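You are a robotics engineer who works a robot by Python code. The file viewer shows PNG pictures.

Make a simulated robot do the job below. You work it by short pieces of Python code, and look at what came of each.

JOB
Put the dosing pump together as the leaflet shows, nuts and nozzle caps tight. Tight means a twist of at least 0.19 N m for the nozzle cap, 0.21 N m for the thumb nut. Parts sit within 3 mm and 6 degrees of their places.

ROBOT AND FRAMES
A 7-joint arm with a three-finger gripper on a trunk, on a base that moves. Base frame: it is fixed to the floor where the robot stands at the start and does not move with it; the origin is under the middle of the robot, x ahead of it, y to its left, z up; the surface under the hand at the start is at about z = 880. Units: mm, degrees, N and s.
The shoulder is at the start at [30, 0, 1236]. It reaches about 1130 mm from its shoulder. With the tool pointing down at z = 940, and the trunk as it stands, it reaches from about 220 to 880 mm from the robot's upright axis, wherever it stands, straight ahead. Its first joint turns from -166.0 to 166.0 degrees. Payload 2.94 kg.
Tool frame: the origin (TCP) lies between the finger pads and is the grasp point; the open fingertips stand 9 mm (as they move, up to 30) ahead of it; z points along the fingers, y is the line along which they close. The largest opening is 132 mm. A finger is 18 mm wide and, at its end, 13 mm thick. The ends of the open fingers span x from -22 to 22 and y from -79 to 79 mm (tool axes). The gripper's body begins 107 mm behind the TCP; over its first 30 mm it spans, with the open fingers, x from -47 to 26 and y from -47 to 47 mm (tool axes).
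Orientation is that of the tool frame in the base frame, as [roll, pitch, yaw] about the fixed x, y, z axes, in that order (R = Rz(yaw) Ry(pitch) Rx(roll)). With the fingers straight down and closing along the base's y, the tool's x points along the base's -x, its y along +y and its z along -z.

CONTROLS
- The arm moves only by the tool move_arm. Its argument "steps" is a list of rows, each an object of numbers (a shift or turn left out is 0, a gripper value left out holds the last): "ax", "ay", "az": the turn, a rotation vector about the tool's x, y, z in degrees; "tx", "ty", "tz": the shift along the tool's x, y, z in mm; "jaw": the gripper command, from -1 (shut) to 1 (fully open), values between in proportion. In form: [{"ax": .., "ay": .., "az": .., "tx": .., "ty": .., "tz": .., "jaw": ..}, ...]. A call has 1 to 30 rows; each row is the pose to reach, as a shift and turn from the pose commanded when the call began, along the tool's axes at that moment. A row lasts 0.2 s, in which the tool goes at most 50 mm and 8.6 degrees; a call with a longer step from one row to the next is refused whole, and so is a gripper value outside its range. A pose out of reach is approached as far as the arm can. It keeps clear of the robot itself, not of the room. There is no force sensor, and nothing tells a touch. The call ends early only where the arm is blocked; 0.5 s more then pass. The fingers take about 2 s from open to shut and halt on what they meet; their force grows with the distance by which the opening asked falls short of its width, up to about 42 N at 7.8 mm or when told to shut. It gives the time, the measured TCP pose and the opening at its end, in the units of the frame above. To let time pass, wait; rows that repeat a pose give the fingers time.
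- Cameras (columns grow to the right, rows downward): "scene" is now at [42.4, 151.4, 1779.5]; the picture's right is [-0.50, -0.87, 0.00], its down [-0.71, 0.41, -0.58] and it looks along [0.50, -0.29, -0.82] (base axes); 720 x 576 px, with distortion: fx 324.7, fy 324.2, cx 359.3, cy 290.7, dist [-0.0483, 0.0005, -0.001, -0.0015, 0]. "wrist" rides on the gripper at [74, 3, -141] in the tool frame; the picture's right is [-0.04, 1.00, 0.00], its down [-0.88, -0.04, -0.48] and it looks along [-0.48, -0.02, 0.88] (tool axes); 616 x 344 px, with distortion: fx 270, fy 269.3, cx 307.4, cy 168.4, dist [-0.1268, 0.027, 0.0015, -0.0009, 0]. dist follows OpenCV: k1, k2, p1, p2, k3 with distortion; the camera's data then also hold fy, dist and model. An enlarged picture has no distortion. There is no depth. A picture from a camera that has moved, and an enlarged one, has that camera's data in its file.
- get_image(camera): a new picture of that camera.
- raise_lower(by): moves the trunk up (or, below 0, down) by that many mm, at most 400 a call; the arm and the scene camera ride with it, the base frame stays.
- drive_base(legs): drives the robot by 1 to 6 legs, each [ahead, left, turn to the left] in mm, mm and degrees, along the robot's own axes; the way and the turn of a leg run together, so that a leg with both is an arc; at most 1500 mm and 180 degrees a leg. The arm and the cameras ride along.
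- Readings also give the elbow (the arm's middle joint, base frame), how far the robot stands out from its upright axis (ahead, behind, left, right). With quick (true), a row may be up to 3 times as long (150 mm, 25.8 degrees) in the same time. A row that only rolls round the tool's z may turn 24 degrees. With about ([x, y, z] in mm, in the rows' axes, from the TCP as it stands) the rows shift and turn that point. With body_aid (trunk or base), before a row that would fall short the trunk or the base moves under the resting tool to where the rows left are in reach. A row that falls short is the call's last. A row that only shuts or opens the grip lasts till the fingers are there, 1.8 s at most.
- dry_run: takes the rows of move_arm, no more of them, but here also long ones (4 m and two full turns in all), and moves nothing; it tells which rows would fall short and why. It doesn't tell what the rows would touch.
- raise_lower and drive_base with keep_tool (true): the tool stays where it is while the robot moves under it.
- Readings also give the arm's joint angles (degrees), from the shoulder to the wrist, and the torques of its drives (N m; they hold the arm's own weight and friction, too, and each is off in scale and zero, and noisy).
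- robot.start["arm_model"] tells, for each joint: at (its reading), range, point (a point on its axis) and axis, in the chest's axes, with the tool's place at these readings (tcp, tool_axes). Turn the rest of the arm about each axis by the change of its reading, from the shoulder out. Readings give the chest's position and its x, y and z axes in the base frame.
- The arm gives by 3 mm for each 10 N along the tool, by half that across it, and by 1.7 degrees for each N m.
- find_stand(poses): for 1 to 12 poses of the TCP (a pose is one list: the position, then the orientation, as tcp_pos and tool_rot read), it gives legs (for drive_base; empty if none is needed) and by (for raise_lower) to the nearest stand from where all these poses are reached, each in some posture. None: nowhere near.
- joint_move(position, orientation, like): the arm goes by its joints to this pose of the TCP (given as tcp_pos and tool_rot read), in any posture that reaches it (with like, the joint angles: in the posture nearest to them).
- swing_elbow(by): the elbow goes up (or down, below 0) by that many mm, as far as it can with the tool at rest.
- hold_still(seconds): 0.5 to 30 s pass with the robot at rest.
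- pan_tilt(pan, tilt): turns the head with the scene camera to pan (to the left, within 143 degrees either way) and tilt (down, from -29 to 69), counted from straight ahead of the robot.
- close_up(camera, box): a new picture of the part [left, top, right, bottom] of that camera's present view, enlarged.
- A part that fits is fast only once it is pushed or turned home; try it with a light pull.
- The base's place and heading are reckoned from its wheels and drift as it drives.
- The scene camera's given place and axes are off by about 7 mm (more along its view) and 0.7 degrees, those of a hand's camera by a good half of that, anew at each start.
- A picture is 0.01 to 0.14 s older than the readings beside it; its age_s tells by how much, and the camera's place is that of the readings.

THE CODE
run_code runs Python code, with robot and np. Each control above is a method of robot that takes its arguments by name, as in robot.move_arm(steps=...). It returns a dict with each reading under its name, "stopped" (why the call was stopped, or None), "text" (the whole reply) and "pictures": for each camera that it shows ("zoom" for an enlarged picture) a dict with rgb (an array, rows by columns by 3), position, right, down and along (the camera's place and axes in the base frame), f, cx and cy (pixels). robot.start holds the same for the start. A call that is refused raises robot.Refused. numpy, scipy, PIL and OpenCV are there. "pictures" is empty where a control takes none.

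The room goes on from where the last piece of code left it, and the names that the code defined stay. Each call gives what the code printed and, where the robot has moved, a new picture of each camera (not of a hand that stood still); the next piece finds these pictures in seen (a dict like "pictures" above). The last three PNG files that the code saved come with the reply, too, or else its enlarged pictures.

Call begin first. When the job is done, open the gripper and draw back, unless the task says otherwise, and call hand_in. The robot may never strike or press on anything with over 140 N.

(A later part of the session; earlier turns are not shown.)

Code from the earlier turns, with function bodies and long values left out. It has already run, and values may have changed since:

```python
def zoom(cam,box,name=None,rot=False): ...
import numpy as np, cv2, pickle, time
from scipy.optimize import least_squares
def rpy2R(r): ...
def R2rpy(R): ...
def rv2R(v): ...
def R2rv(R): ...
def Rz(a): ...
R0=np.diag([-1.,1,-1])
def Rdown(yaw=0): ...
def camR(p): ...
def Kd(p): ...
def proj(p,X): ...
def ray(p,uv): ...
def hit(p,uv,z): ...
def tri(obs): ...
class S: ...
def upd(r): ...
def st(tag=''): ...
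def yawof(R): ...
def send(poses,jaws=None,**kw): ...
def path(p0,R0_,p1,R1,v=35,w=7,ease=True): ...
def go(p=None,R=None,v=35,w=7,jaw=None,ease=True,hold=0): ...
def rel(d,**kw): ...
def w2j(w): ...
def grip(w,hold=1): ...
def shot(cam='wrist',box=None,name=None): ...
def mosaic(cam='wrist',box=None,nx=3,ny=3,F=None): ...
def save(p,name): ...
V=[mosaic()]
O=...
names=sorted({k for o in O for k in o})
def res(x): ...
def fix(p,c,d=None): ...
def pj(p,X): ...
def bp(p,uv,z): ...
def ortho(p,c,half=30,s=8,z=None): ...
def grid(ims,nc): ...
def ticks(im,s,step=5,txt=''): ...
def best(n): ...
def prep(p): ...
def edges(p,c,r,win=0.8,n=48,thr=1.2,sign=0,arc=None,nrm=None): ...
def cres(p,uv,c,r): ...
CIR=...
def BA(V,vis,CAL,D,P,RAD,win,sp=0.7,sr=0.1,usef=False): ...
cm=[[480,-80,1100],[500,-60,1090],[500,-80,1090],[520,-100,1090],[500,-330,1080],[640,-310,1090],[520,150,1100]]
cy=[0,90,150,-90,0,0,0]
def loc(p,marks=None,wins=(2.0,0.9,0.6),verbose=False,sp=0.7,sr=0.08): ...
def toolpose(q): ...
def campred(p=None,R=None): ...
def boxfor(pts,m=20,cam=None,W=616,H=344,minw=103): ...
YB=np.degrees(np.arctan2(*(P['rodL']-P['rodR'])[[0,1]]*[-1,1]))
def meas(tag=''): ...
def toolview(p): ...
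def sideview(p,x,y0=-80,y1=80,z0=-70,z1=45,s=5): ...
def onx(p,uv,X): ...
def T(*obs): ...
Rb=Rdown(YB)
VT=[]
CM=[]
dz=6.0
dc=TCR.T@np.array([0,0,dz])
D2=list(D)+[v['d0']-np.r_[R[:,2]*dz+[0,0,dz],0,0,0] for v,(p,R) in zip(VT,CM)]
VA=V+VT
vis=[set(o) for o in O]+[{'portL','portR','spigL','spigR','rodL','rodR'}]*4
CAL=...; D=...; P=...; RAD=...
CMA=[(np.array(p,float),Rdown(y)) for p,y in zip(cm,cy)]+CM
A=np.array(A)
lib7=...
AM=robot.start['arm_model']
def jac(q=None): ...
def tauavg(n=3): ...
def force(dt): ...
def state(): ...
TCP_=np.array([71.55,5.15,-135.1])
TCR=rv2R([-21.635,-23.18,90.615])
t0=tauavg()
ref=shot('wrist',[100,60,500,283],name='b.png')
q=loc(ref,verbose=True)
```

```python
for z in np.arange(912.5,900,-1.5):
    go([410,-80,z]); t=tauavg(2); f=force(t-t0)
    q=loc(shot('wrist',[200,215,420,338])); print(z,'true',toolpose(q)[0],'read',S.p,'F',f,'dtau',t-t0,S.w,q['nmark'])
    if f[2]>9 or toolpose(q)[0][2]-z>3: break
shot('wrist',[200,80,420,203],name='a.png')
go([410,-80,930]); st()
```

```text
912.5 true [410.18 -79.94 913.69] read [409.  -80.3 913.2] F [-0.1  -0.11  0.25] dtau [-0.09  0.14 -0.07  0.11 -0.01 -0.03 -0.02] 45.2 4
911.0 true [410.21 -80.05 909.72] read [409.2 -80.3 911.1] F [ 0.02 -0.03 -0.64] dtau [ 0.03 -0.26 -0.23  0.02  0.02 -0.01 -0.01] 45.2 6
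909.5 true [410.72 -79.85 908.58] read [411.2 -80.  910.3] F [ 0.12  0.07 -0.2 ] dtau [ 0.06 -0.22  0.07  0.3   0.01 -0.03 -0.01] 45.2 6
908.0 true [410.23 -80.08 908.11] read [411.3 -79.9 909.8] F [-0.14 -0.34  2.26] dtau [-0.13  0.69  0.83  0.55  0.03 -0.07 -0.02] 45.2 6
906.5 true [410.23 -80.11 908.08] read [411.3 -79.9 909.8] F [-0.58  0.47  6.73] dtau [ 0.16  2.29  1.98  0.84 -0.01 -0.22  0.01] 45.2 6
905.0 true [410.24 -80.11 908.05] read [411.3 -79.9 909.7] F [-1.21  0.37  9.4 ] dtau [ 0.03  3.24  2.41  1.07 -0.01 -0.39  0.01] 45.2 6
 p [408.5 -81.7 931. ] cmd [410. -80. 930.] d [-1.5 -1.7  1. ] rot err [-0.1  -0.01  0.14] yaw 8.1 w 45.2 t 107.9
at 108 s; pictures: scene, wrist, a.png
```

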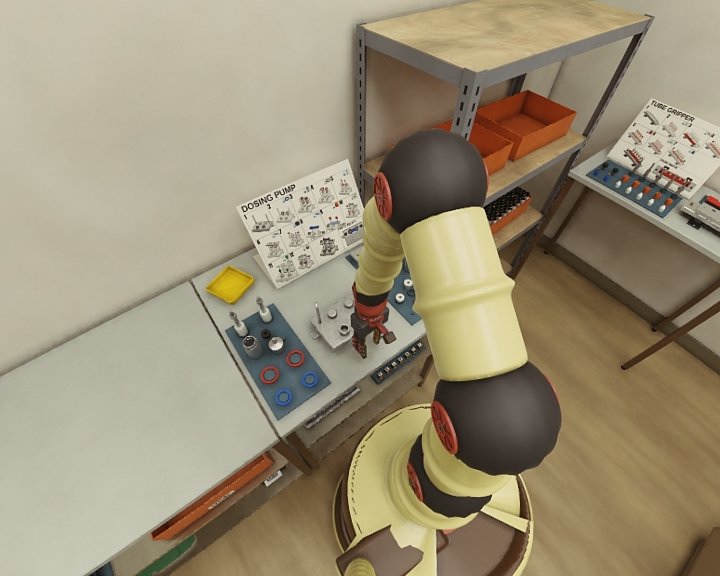

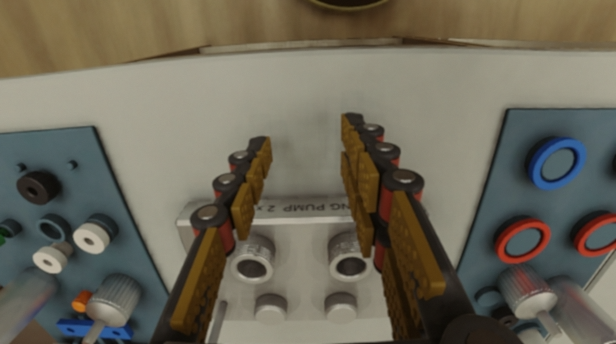

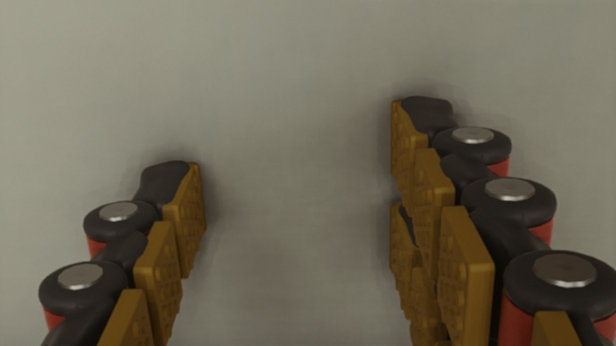

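```python
lib8=r'''
def tip(w): return 28.7-(w/2-20.5)**2/114.
def profile(p,c,z0,z1,half=30,s=6,txt='',gain=1.3):
    d=np.array([c[0],c[1],0])-p['position']*[1,1,0]; d/=np.linalg.norm(d); u=np.array([d[1],-d[0],0])
    a=np.arange(-half*s,half*s+1)/s; zs=np.arange(z1*s,z0*s-1,-1)/s
    A,Z=np.meshgrid(a,zs); X=np.array([c[0],c[1],0])+A.reshape(-1,1)*u+Z.reshape(-1,1)*[0,0,1]
    uv=pj(p,X).astype(np.float32).reshape(*A.shape,2)
    im=np.clip(cv2.remap(p['rgb'].astype('uint8'),uv[...,0],uv[...,1],cv2.INTER_CUBIC)*gain,0,255).astype('uint8')
    ov=im.copy()
    for z in range(int(z0),int(z1)+1):
        if z%5==0:
            y=int((z1-z)*s); cv2.line(ov,(0,y),(im.shape[1],y),(255,0,255) if z%10==0 else (0,255,255),1)
    for x in range(-half,half+1):
        if x%10==0: cv2.line(ov,((x+half)*s,0),((x+half)*s,im.shape[0]),(0,255,255),1)
    im=cv2.addWeighted(im,0.6,ov,0.4,0)
    for z in range(int(z0),int(z1)+1):
        if z%10==0: cv2.putText(im,str(z),(0,int((z1-z)*s)-2),0,0.4,(255,255,0),1)
    cv2.putText(im,txt,(40,12),0,0.5,(255,255,0),1)
    return im
def look(pts,m=25,marks=None):
    v=shot('wrist',boxfor(pts,m))
    return fix(v,CAL) if marks is None else loc(v,marks)
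def mk(*ns): return [c for c in CIR if c[0] in ns]
'''
open('lib8.py','w').write(lib8); exec(lib8)
ims=[]
for n in ['blue1','red1','nutR','seatA','seatB','valveA','orA','valveB']:
    q=look([P[n]-[0,0,8]],25,mk(n)); ims.append(profile(q,P[n],865,925,txt=n))
save(grid(ims,4),'a.png')
ims=[]
for n,i in [('barL',1),('barL',2),('nozL',2),('nozR',3),('pisA',2),('pisA',1),('barR',3)]:
    ims.append(profile(fix(V[i],CAL,D[i]),P[n],865,1020,s=5,txt=n,half=25))
save(grid(ims,7),'b.png')
```

```text
at 108 s; pictures: a.png, b.png
```

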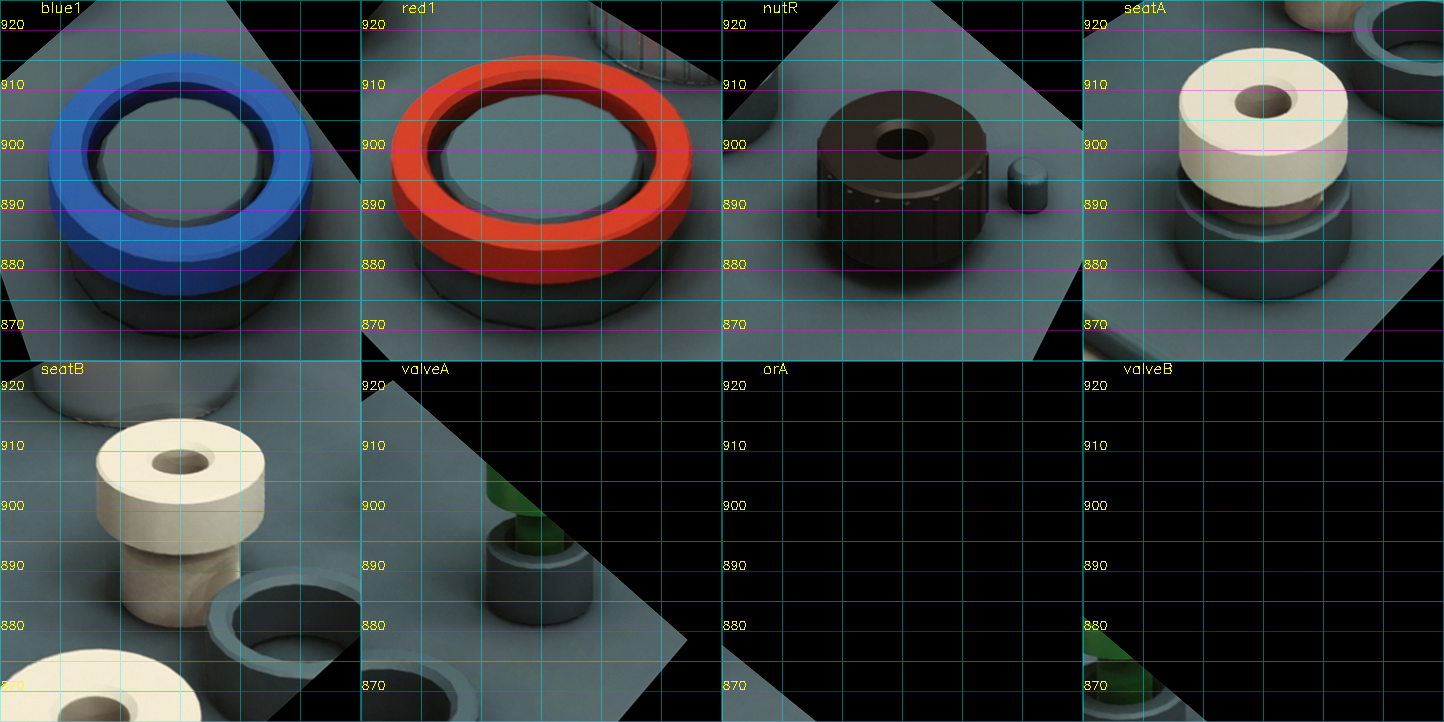

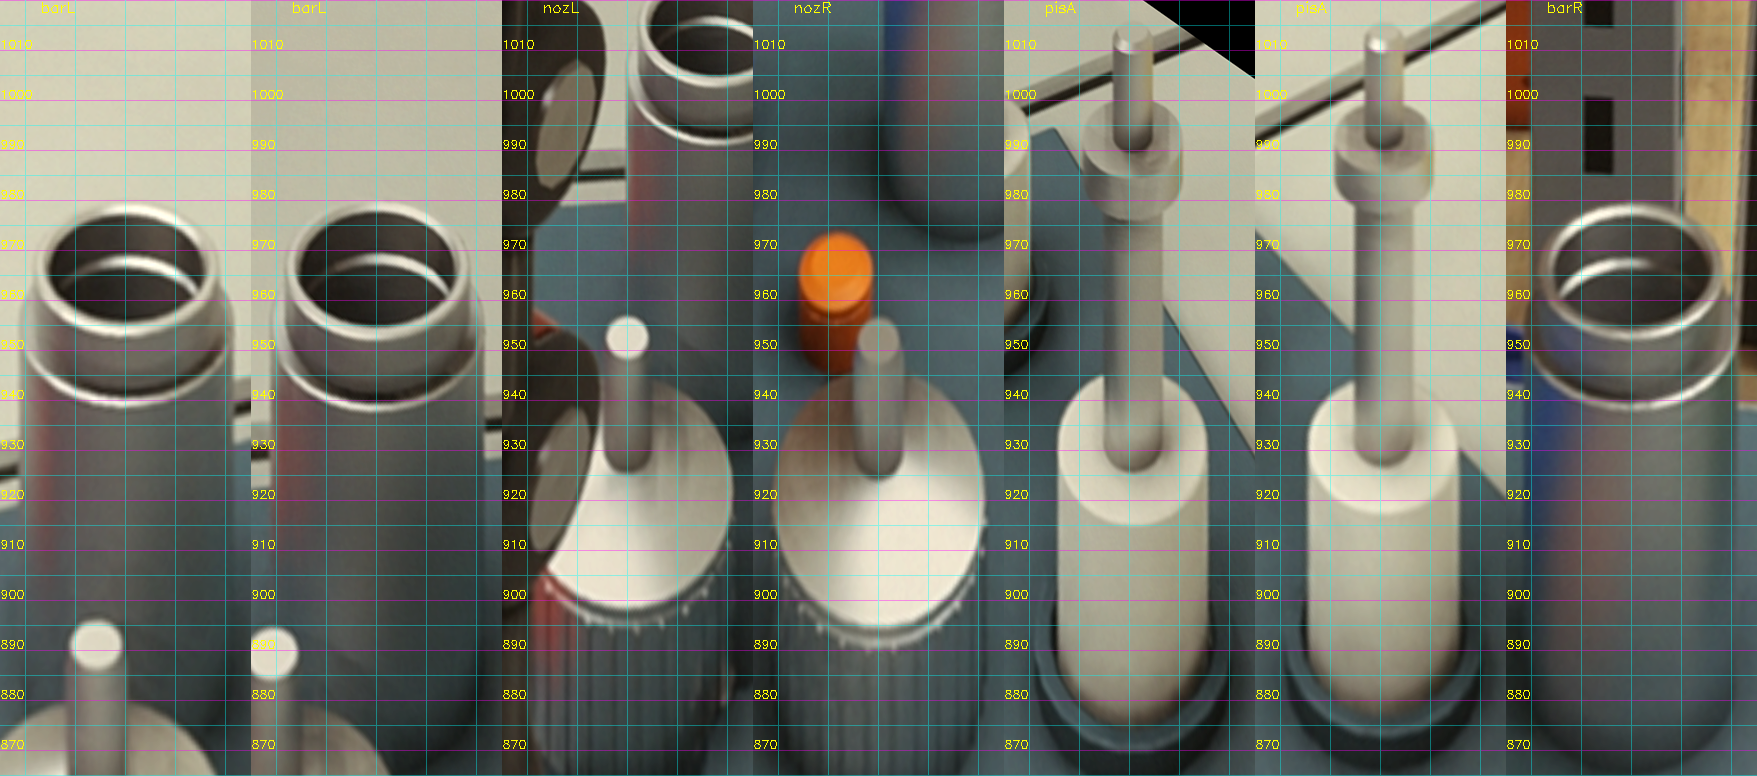

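```python
lib9=r'''
def fitc(q,c,specs,wins=(2.0,1.0,0.6),n=60,freez=False,thr=1.2):
    """specs: list of (dz, r, sign[, arc]); returns centre, info"""
    c=np.array(c,float)
    for win in wins:
        E=[(s,edges(q,c+[0,0,s[0]],s[1],win,n=n,sign=s[2],thr=thr,arc=s[3] if len(s)>3 else None)) for s in specs]; E=[(s,e) for s,e in E if len(e)>=5]
        if not E: return c,None
        k=3 if freez else 2
        def f(x):
            cc=np.r_[x,c[k:]]; return np.concatenate([cres(q,e,cc+[0,0,s[0]],s[1]) for s,e in E])
        c=np.r_[least_squares(f,c[:k],loss='cauchy',f_scale=win/4).x,c[k:]]
    return c,[(len(e),round(float(np.median(cres(q,e,c+[0,0,s[0]],s[1]))),2),round(float(np.median(abs(cres(q,e,c+[0,0,s[0]],s[1])))),2)) for s,e in E]
def draw(q,circs,name=None,k=2,gain=1.2):
    im=cv2.resize(np.clip(q['rgb']*gain,0,255).astype('uint8'),None,fx=k,fy=k,interpolation=cv2.INTER_CUBIC)
    cols=[(0,255,0),(255,0,255),(0,255,255),(255,255,0),(255,60,60)]
    for i,ci in enumerate(circs):
        c,r=ci[:2]; a=np.linspace(0,2*np.pi,48,endpoint=False)
        for u in pj(q,np.array(c)+r*np.c_[np.cos(a),np.sin(a),0*a]):
            u=(u+0.5)*k-0.5
            if abs(u).max()<1e4: cv2.circle(im,(int(u[0]*16),int(u[1]*16)),14,cols[(ci[2] if len(ci)>2 else i)%5],-1,cv2.LINE_AA,4)
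    if name: save(im,name)
    return im
ZS=1095.
def travel(p,R,jaw=None,zs=None):
    zs=ZS if zs is None else zs; p=np.array(p,float)
    if S.cp[2]<zs-1: go([S.cp[0],S.cp[1],zs],v=30)
    # turn the short way only through yaw 0 side
    y0,y1=yawof(S.cR),yawof(R); top=np.array([p[0],p[1],max(zs,p[2])])
    if abs(y1-y0)>170:
        go((S.cp+top)/2,Rdown((y0+y1)/2),jaw=jaw,w=8)
    go(top,R,jaw=jaw,w=8)
    if p[2]<zs: go(p,R,v=25,hold=1)
def settle(t=0.5): return upd(robot.hold_still(seconds=t))
def descend(z1,step=1.0,fmax=5,t0=None,verbose=True):
    """steps down to z1; stops when the upward force passes fmax"""
    if t0 is None: t0=tauavg(2)
    log=[]
    while S.cp[2]>z1+1e-6:
        go([S.cp[0],S.cp[1],max(z1,S.cp[2]-step)],ease=False); f=force(tauavg(1)-t0); log.append((round(float(S.cp[2]),1),)+tuple(np.round(f,1).tolist()))
        if f[2]>fmax or np.hypot(f[0],f[1])>max(fmax,8)*1.5: break
    if verbose: print(log)
    S.t0=t0; return f
'''
open('lib9.py','w').write(lib9); exec(lib9)
RA=Rdown(YB+90); RB=Rdown(YB-90)
travel([*P['blue1'][:2],945],RA,jaw=w2j(56),zs=1070); st()
q=look([P['blue1']],40,mk('blue1','blue2','red1')); print(toolpose(q)[0]-S.cp,q['fit'])
draw(q,[(P['blue1'],RAD['blue_o']),(P['blue1'],RAD['blue_i'])],'a.png');
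```

```text
p [403.3 112.5 945.8] cmd [403.82 112.45 945.  ] d [-0.52  0.05  0.8 ] rot err [-0.28 -0.14  0.14] yaw 98.1 w 55.9 t 116.4
[-0.05 -0.22  0.61] {'blue1:blue_o': (29, 0.36), 'blue1:blue_i': (40, 0.02), 'red1:red_o': (14, 0.07), 'red1:red_i': (15, 0.25)}
at 116 s; pictures: scene, wrist, a.png
```

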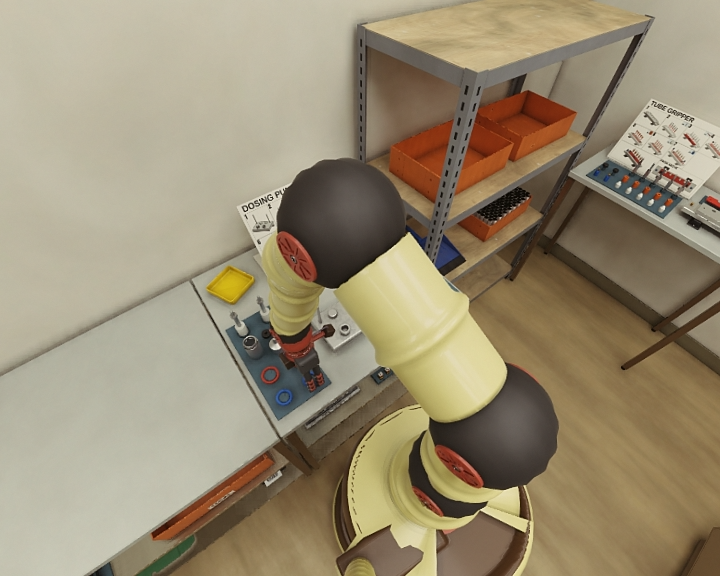

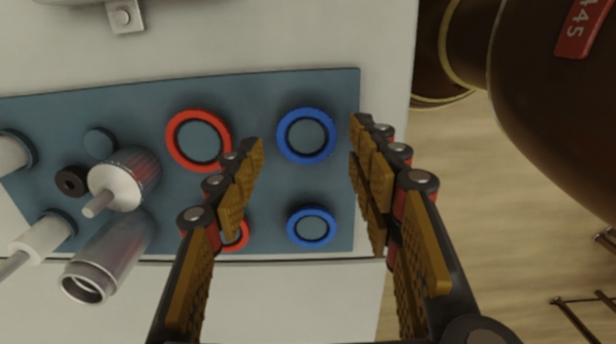

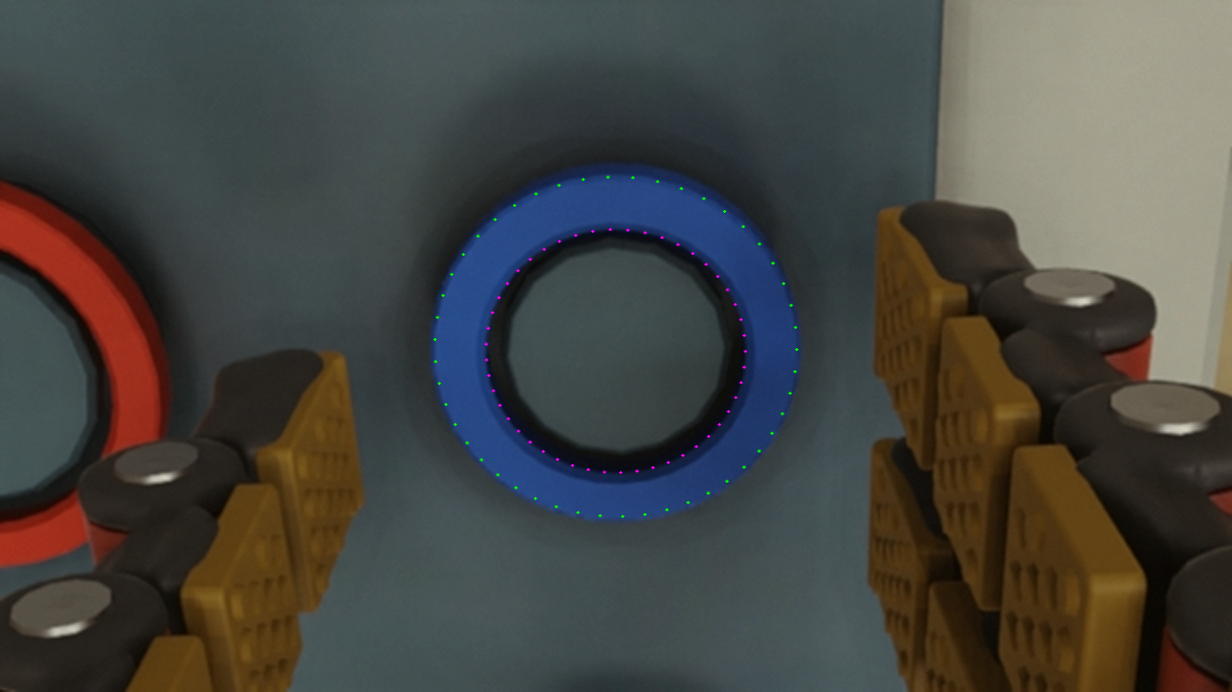

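```python
go([*P['blue1'][:2],922],v=8,hold=1)
grip(39.5); settle(0.8); st()
q=look([P['blue1']],36,mk('blue1')); a=draw(q,[(P['blue1'],RAD['blue_o']),(P['blue1'],RAD['blue_i'])],k=1)
tp,tR=toolpose(q); print('in tool',tR.T@(P['blue1']-tp))
rel([0,0,25],v=8,hold=1); st()
def held(h,specs,m=36,freez=False,wins=(2.0,1.0,0.6),show=None):
    """h: centre in tool frame (tool is level); fitted in the tool's own frame"""
    cam=campred(np.zeros(3),R0); v=shot('wrist',boxfor([R0@h],m,cam)); q=dict(v); q.update({k:cam[k] for k in('position','right','down','along')})
    c,info=fitc(q,R0@h,specs,freez=freez,wins=wins); im=draw(q,[(c+[0,0,s[0]],s[1]) for s in specs],show,k=1 if show is None else 2)
    print('held',R0@c,info); S.hq=q; return R0@c,im
SB=[(0,RAD['blue_i'],1),(0.5,22.0,-1,(-80,80))]
h,b=held(tR.T@(P['blue1']-tp),SB); held(h,SB,freez=True); save(np.hstack([a,b]),'a.png')
```

```text
p [404.8 111.9 921.7] cmd [403.82 112.45 922.  ] d [ 0.98 -0.55 -0.3 ] rot err [-0.3  -0.04  0.14] yaw 98.1 w 42.8 t 119.5
in tool [-0.98  0.32 20.3 ]
 p [403.  111.5 945.2] cmd [403.82 112.45 947.  ] d [-0.82 -0.95 -1.8 ] rot err [-0.28 -0.14  0.14] yaw 98.1 w 42.8 t 121.3
held [-1.06  0.38 20.3 ] [(60, 0.07, 0.09), (45, -0.0, 0.28)]
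held [-0.7   0.42 19.51] [(60, 0.0, 0.08), (41, -0.02, 0.27)]
at 121 s; pictures: scene, wrist, a.png
```

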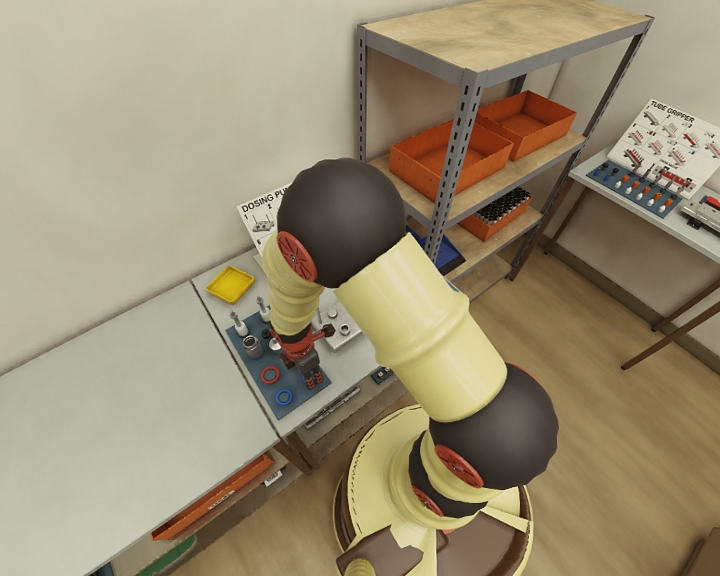

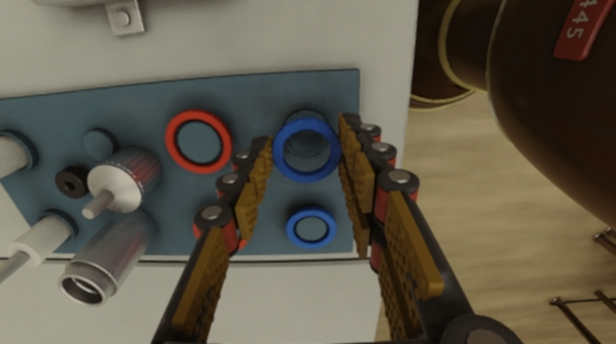

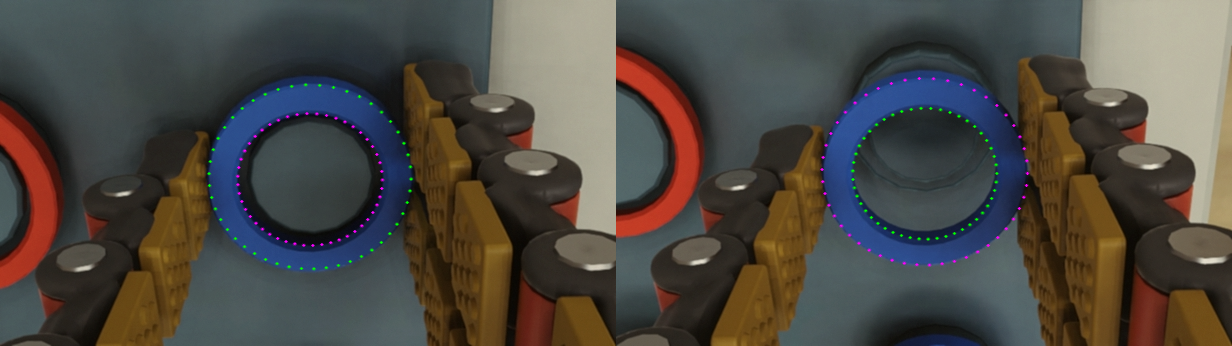

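```python
def over(T,h,R,z):
    p=np.array(T)-R@np.array([h[0],h[1],0]); return np.array([p[0],p[1],z])
def align(T,h,marks,pts=None,m=30,tol=0.25,n=3,circs=None,name='a.png'):
    for i in range(n):
        settle(); q=look(pts if pts is not None else [T],m,marks); tp,tR=toolpose(q); c=tp+tR@h; e=(np.array(T)-c)[:2]
        print('part at',c,'err',e,'true-cmd',tp-S.cp,'tilt',R2rv(tR@S.cR.T),'marks',q['nmark'])
        if np.linalg.norm(e)<tol or i==n-1: break
        rel([e[0],e[1],0])
    print(q.get('fit'))
    draw(q,[(P[a],RAD[k],0) for a,k,s in marks]+[(c+[0,0,dz],r,1) for dz,r in (circs or [])],name)
    return q
travel(over(P['spigL'],h,RA,955),RA,zs=1075); st()
h,_=held(h,SB)
q=align(P['spigL'],h,mk('spigL','spigR','portL','portR'),[P['spigL'],P['spigR'],P['portL']],22,circs=[(0,15.5)])
```

```text
p [557.9 -36.5 956.5] cmd [558.45 -36.85 955.  ] d [-0.55  0.35  1.5 ] rot err [-0.28 -0.14  0.14] yaw 98.1 w 42.8 t 128.6
held [-1.13  0.19 20.3 ] [(50, -0.0, 0.1), (13, -0.29, 0.39)]
part at [558.73 -36.06 934.46] err [-0.81  0.21] true-cmd [ 0.61 -0.19 -0.24] tilt [-0.33 -0.07  0.04] marks 6
part at [557.89 -35.65 934.58] err [ 0.03 -0.21] true-cmd [ 0.57  0.02 -0.11] tilt [-0.33 -0.08  0.01] marks 6
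{'portL:port_i': (37, 0.06), 'portL:port_o': (34, 0.27), 'portR:port_i': (40, 0.09), 'portR:port_o': (38, 0.08), 'spigL:spig': (20, 0.21), 'spigR:spig': (40, 0.14)}
at 130 s; pictures: scene, wrist, a.png
```

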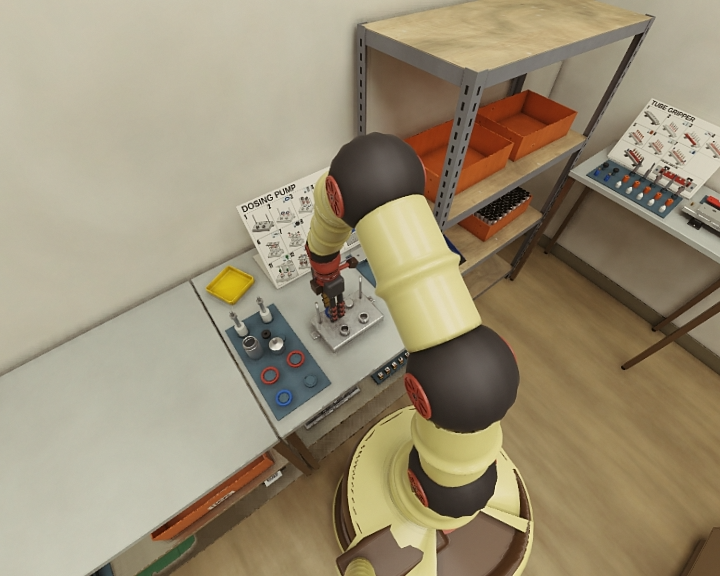

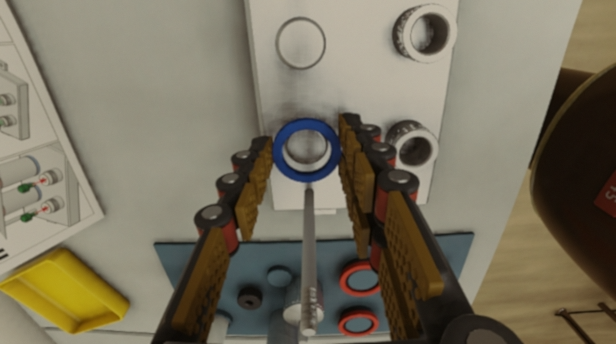

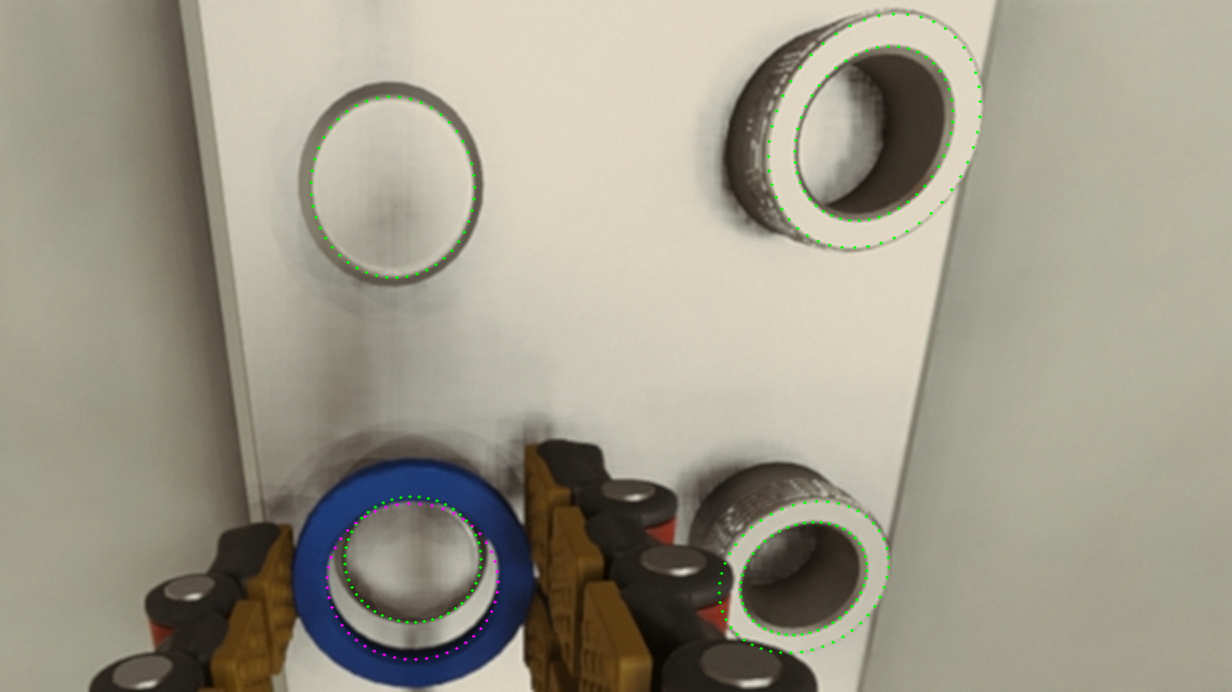

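```python
go([S.cp[0],S.cp[1],952],v=3)
f=descend(935,step=1.5,fmax=4)
q=look([P['spigL'],P['spigR'],P['portL']],22,mk('spigL','spigR','portL','portR')); print(toolpose(q)[0]); draw(q,[],'a.png'); st()
```

```text
[(950.5, 0.0, 0.3, 0.1), (949.0, -0.2, 0.1, 0.2), (947.5, -0.0, 0.3, 0.1), (946.0, 0.9, 0.3, -0.7), (944.5, 0.5, 0.4, -0.8), (943.0, 0.2, 0.4, -0.3), (941.5, -0.2, -0.1, -0.1), (940.0, 0.2, 0.1, -0.5), (938.5, -0.2, -0.2, 3.0), (937.0, -2.7, 0.6, 6.5)]
[558.25 -36.77 938.44]
 p [558.3 -37.4 939.6] cmd [557.64 -36.65 937.  ] d [ 0.66 -0.75  2.6 ] rot err [-0.21  0.07  0.04] yaw 98.0 w 42.8 t 141.9
at 142 s; pictures: scene, wrist, a.png
```

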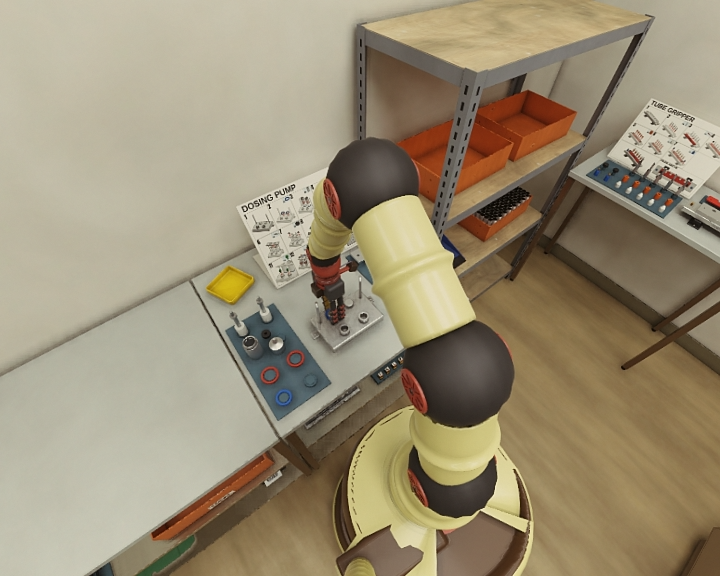

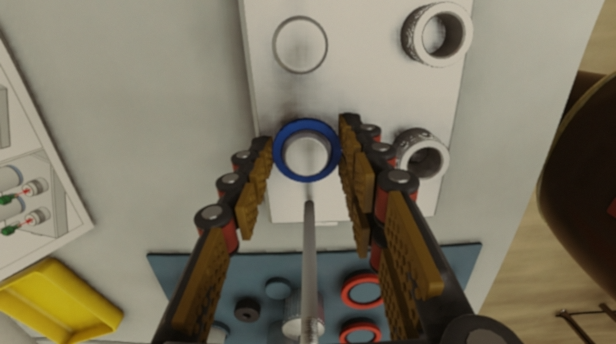

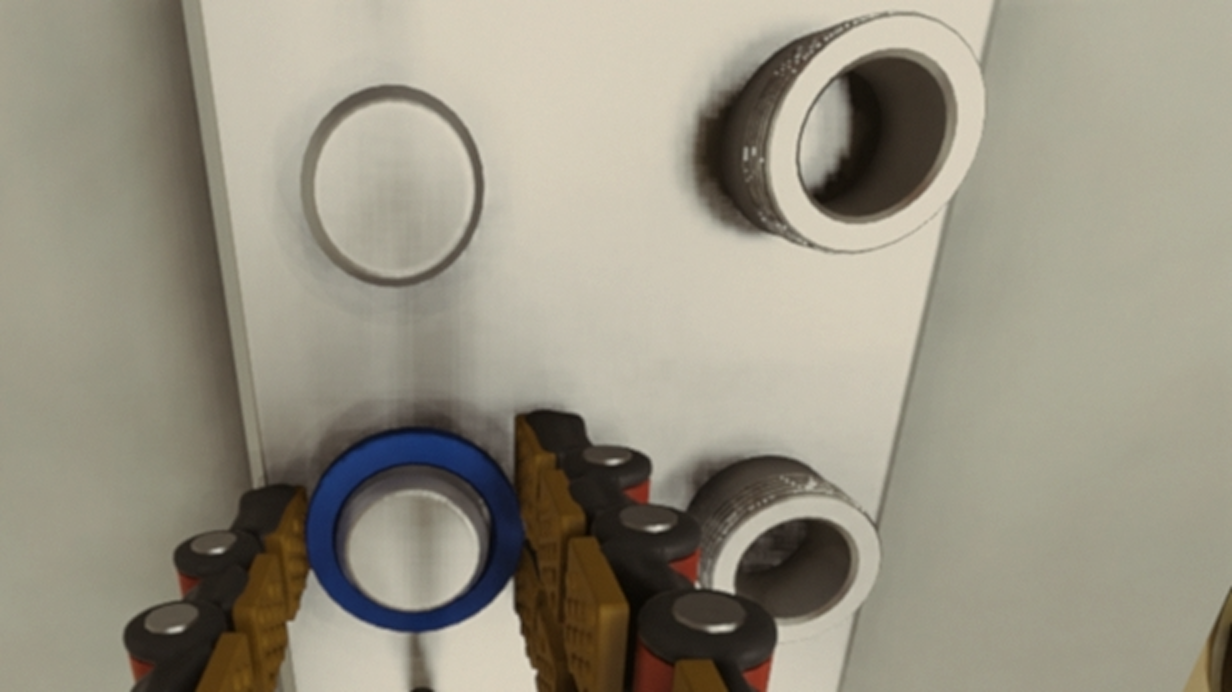

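```python
rel([0,0,2.0]); grip(51); settle(0.6); rel([0,0,30],v=10,hold=1)
q=look([P['spigL'],P['spigR'],P['portL']],22,mk('spigL','spigR','portL','portR'))
c,info=fitc(q,[*P['spigL'][:2],915],[(0,22,1,(-30,210))],freez=True); print(c,info)
draw(q,[(c,22)],'a.png')
travel([*P['blue2'][:2],945],RA,jaw=w2j(56),zs=1075); settle(); st()
q=look([P['blue2']],36,mk('blue2','red2')); print(toolpose(q)[0]-S.cp,q['fit'])
draw(q,[(P['blue2'],RAD['blue_o']),(P['blue2'],RAD['blue_i'])],'b.png',k=1);
```

```text
[558.45 -35.62 913.79] [(60, -0.01, 0.03)]
 p [391.1 197.6 944.7] cmd [392.16 196.5  945.  ] d [-1.06  1.1  -0.3 ] rot err [-0.42  0.14  0.04] yaw 98.0 w 56.1 t 153.6
[-0.45  0.72 -0.89] {'blue2:blue_o': (34, 0.33), 'blue2:blue_i': (40, 0.03)}
at 154 s; pictures: scene, wrist, a.png, b.png
```

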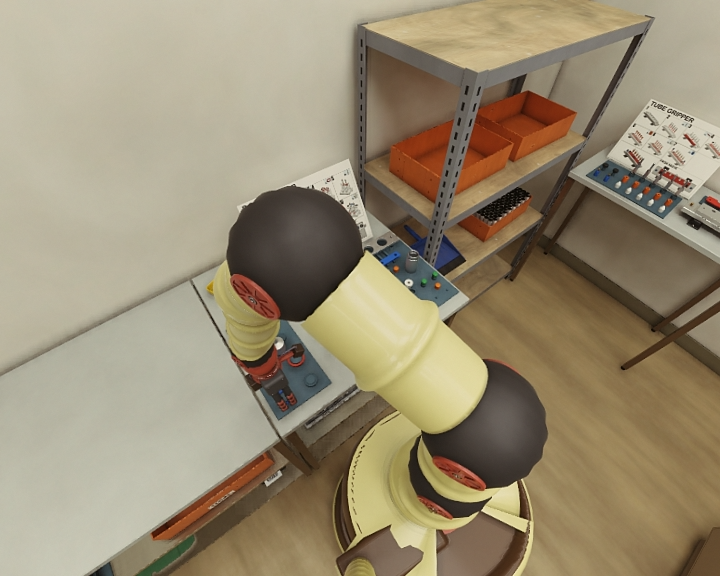

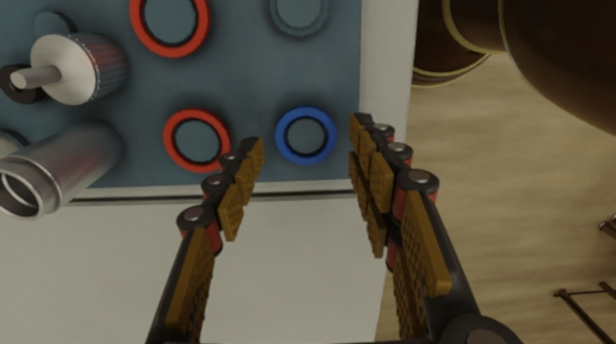

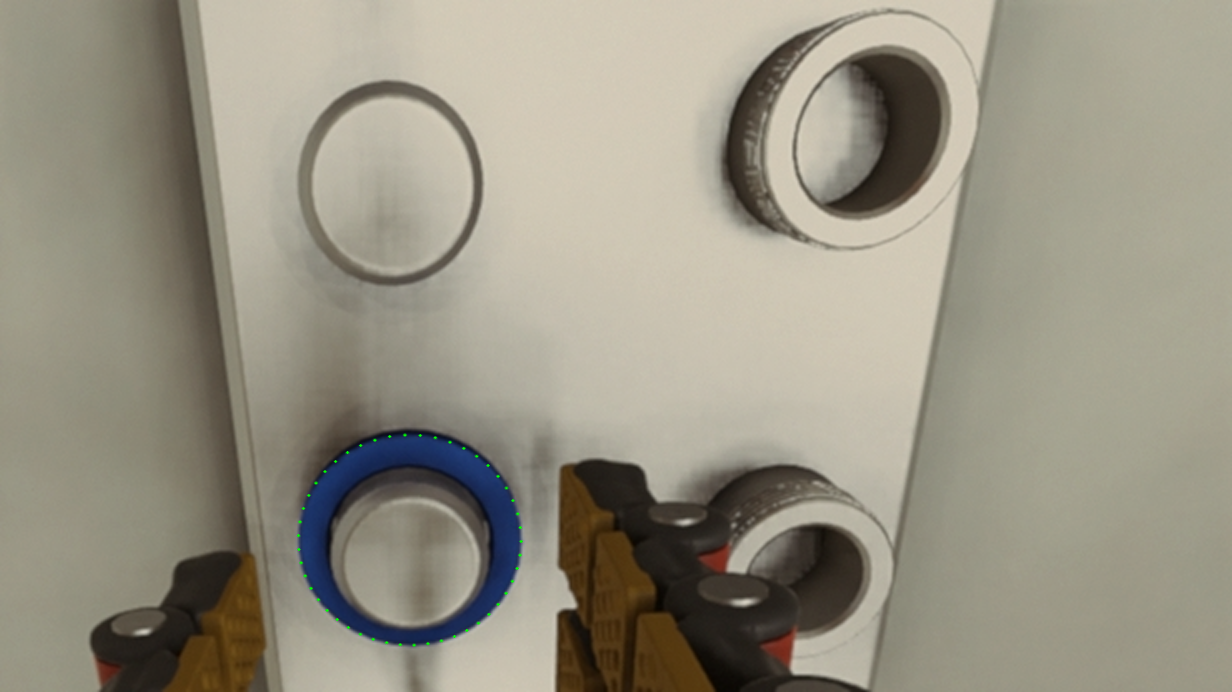

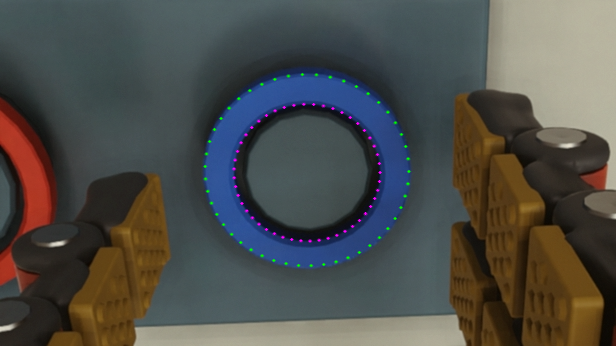

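```python
go([P['blue2'][0]+0.3,P['blue2'][1]-0.5,923.5],v=8,hold=1)
grip(39.5); settle(0.8); st()
q=look([P['blue2']],36,mk('blue2')); tp,tR=toolpose(q); h=tR.T@(P['blue2']-tp); print('in tool',h)
rel([0,0,25],v=8,hold=1); h,b=held(h,SB); h2,_=held(h,SB,freez=True); h,b=held((h+h2)/2,SB); save(b,'b.png')
assert S.w>41
travel(over(P['spigR'],h,RB,956),RB,zs=1075); st()
h,_=held(h,SB)
q=align(P['spigR'],h,mk('spigL','spigR','portL','portR'),[P['spigL'],P['spigR'],P['portR']],22,circs=[(0,15.5)])
```

```text
p [391.5 195.9 923.9] cmd [392.46 196.   923.5 ] d [-0.96 -0.1   0.4 ] rot err [-0.    0.    0.14] yaw 98.1 w 43.0 t 157.3
in tool [-0.67  0.38 22.99]
held [-0.71  0.36 22.99] [(58, 0.03, 0.04), (41, -0.23, 0.36)]
held [-0.6   0.37 22.74] [(58, 0.0, 0.03), (40, -0.03, 0.35)]
held [-0.64  0.36 22.87] [(57, 0.01, 0.03), (40, -0.28, 0.36)]
 p [566.3 -99.7 959. ] cmd [566.35 -98.69 956.  ] d [-0.05 -1.01  3.  ] rot err [-0.3  -0.04  0.24] yaw -81.8 w 43.0 t 171.2
held [ 0.32  0.05 22.87] [(42, 0.01, 0.14), (35, -0.05, 0.1)]
part at [568.31 -98.39 933.77] err [-1.51 -0.89] true-cmd [1.92 0.11 0.64] tilt [-0.32 -0.08  0.31] marks 6
part at [566.35 -98.84 934.05] err [ 0.45 -0.44] true-cmd [1.44 0.55 0.92] tilt [-0.32 -0.17  0.19] marks 6
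part at [566.59 -99.85 933.54] err [0.2  0.58] true-cmd [ 1.26 -0.03  0.41] tilt [-0.32 -0.12  0.21] marks 6
{'portL:port_i': (35, 0.08), 'portL:port_o': (40, 0.11), 'portR:port_i': (32, 0.19), 'portR:port_o': (35, 0.21), 'spigL:spig': (40, 0.22), 'spigR:spig': (29, 0.39)}
at 174 s; pictures: scene, wrist, b.png, a.png
```

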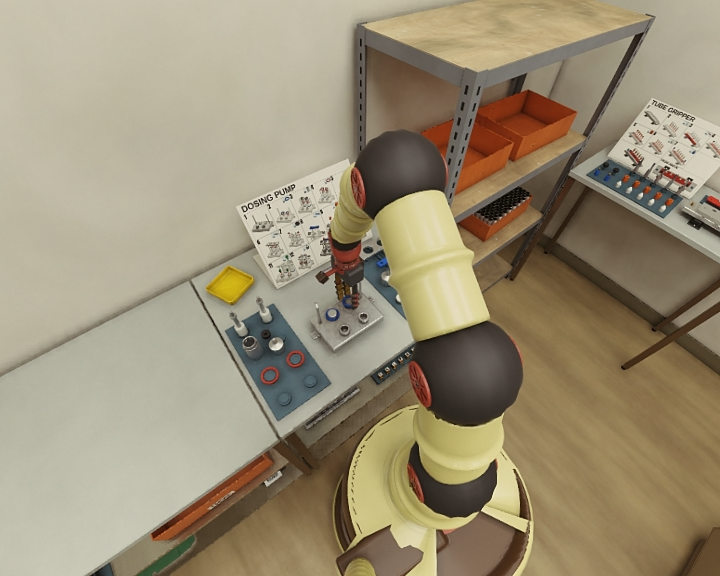

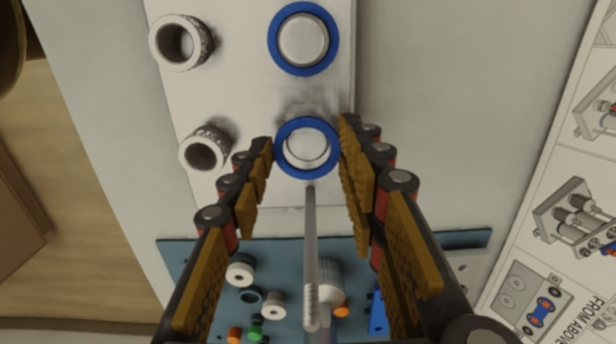

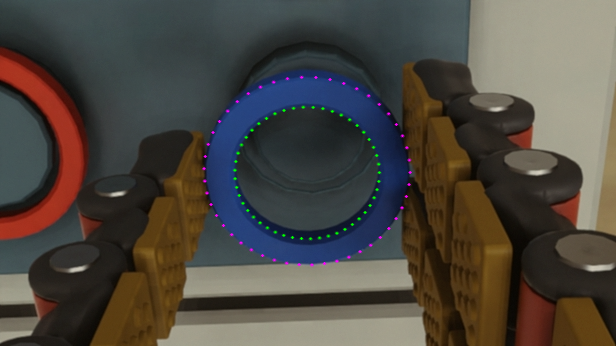

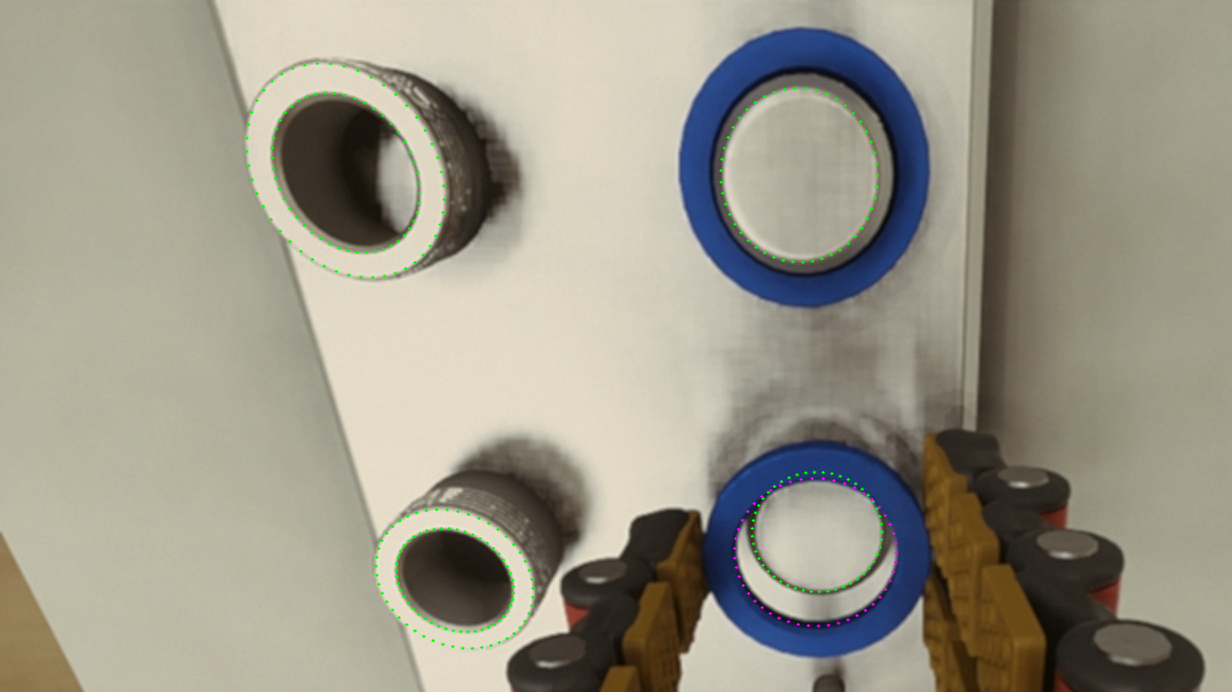

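```python
go([S.cp[0],S.cp[1]+0.2,954],v=3)
f=descend(936,step=1.5,fmax=3)
q=look([P['spigL'],P['spigR'],P['portR']],22,mk('spigL','spigR','portL','portR')); tp=toolpose(q)[0]; print(tp); draw(q,[],'b.png',k=1); st()
if tp[2]<939.5:
    rel([0,0,1.5]); grip(51); settle(0.6); rel([0,0,40],v=10,hold=1)
    q=look([P['spigL'],P['spigR'],P['portR']],22,mk('spigL','spigR','portL','portR')); cs=[]
    for n in('spigL','spigR'):
        c,info=fitc(q,[*P[n][:2],914.5],[(0,22,1,(160,380))],freez=True); print(c,info); cs.append((c,22))
    draw(q,cs,'a.png')
```

```text
[(952.5, -0.0, -0.5, 0.1), (951.0, 0.5, 0.6, 0.5), (949.5, 1.2, 0.9, 0.7), (948.0, 1.0, 1.4, 3.3)]
[565.84 -99.38 949.64]
 p [ 564.7 -100.3  950.3] cmd [565.29 -99.81 948.  ] d [-0.59 -0.49  2.3 ] rot err [-0.18 -0.13  0.24] yaw -81.8 w 43.0 t 179.5
at 180 s; pictures: scene, wrist, b.png
```

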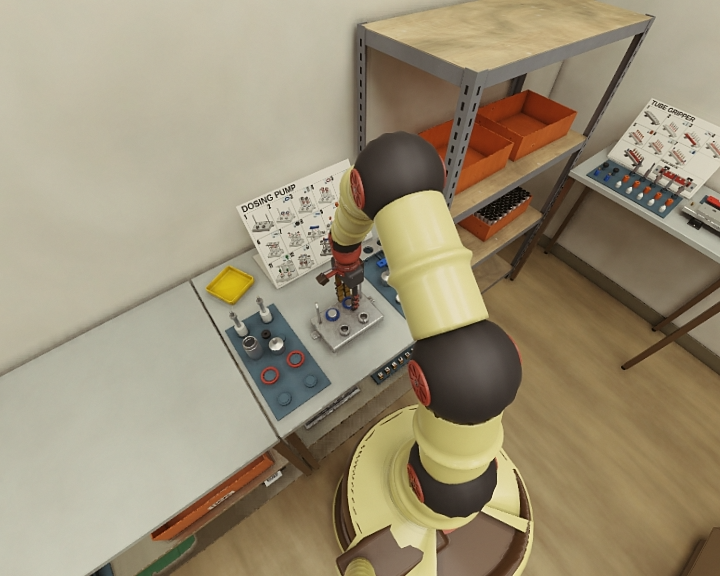

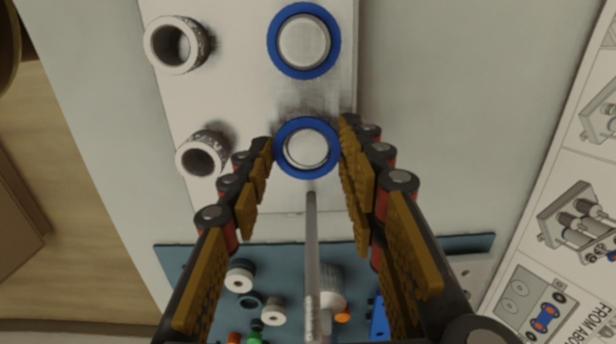

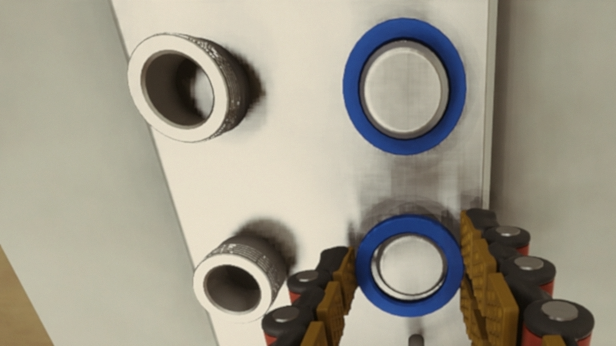

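```python
rel([0,0,1.5]); settle()
h,_=held(h,SB,m=24,show='a.png')
q=look([P['spigL'],P['spigR'],P['portR']],22,mk('spigL','portL','portR')); tp,tR=toolpose(q); print(tp,tp+tR@h,P['spigR'],force(tauavg(2)-S.t0))
```

```text
held [ 0.08  0.16 22.87] [(47, 0.16, 0.18), (27, -0.01, 0.05)]
[566.37 -99.86 949.96] [566.57 -99.84 927.09] [566.8  -99.28 924.5 ] [ 0.21  0.55 -0.26]
at 181 s; pictures: scene, wrist, a.png
```

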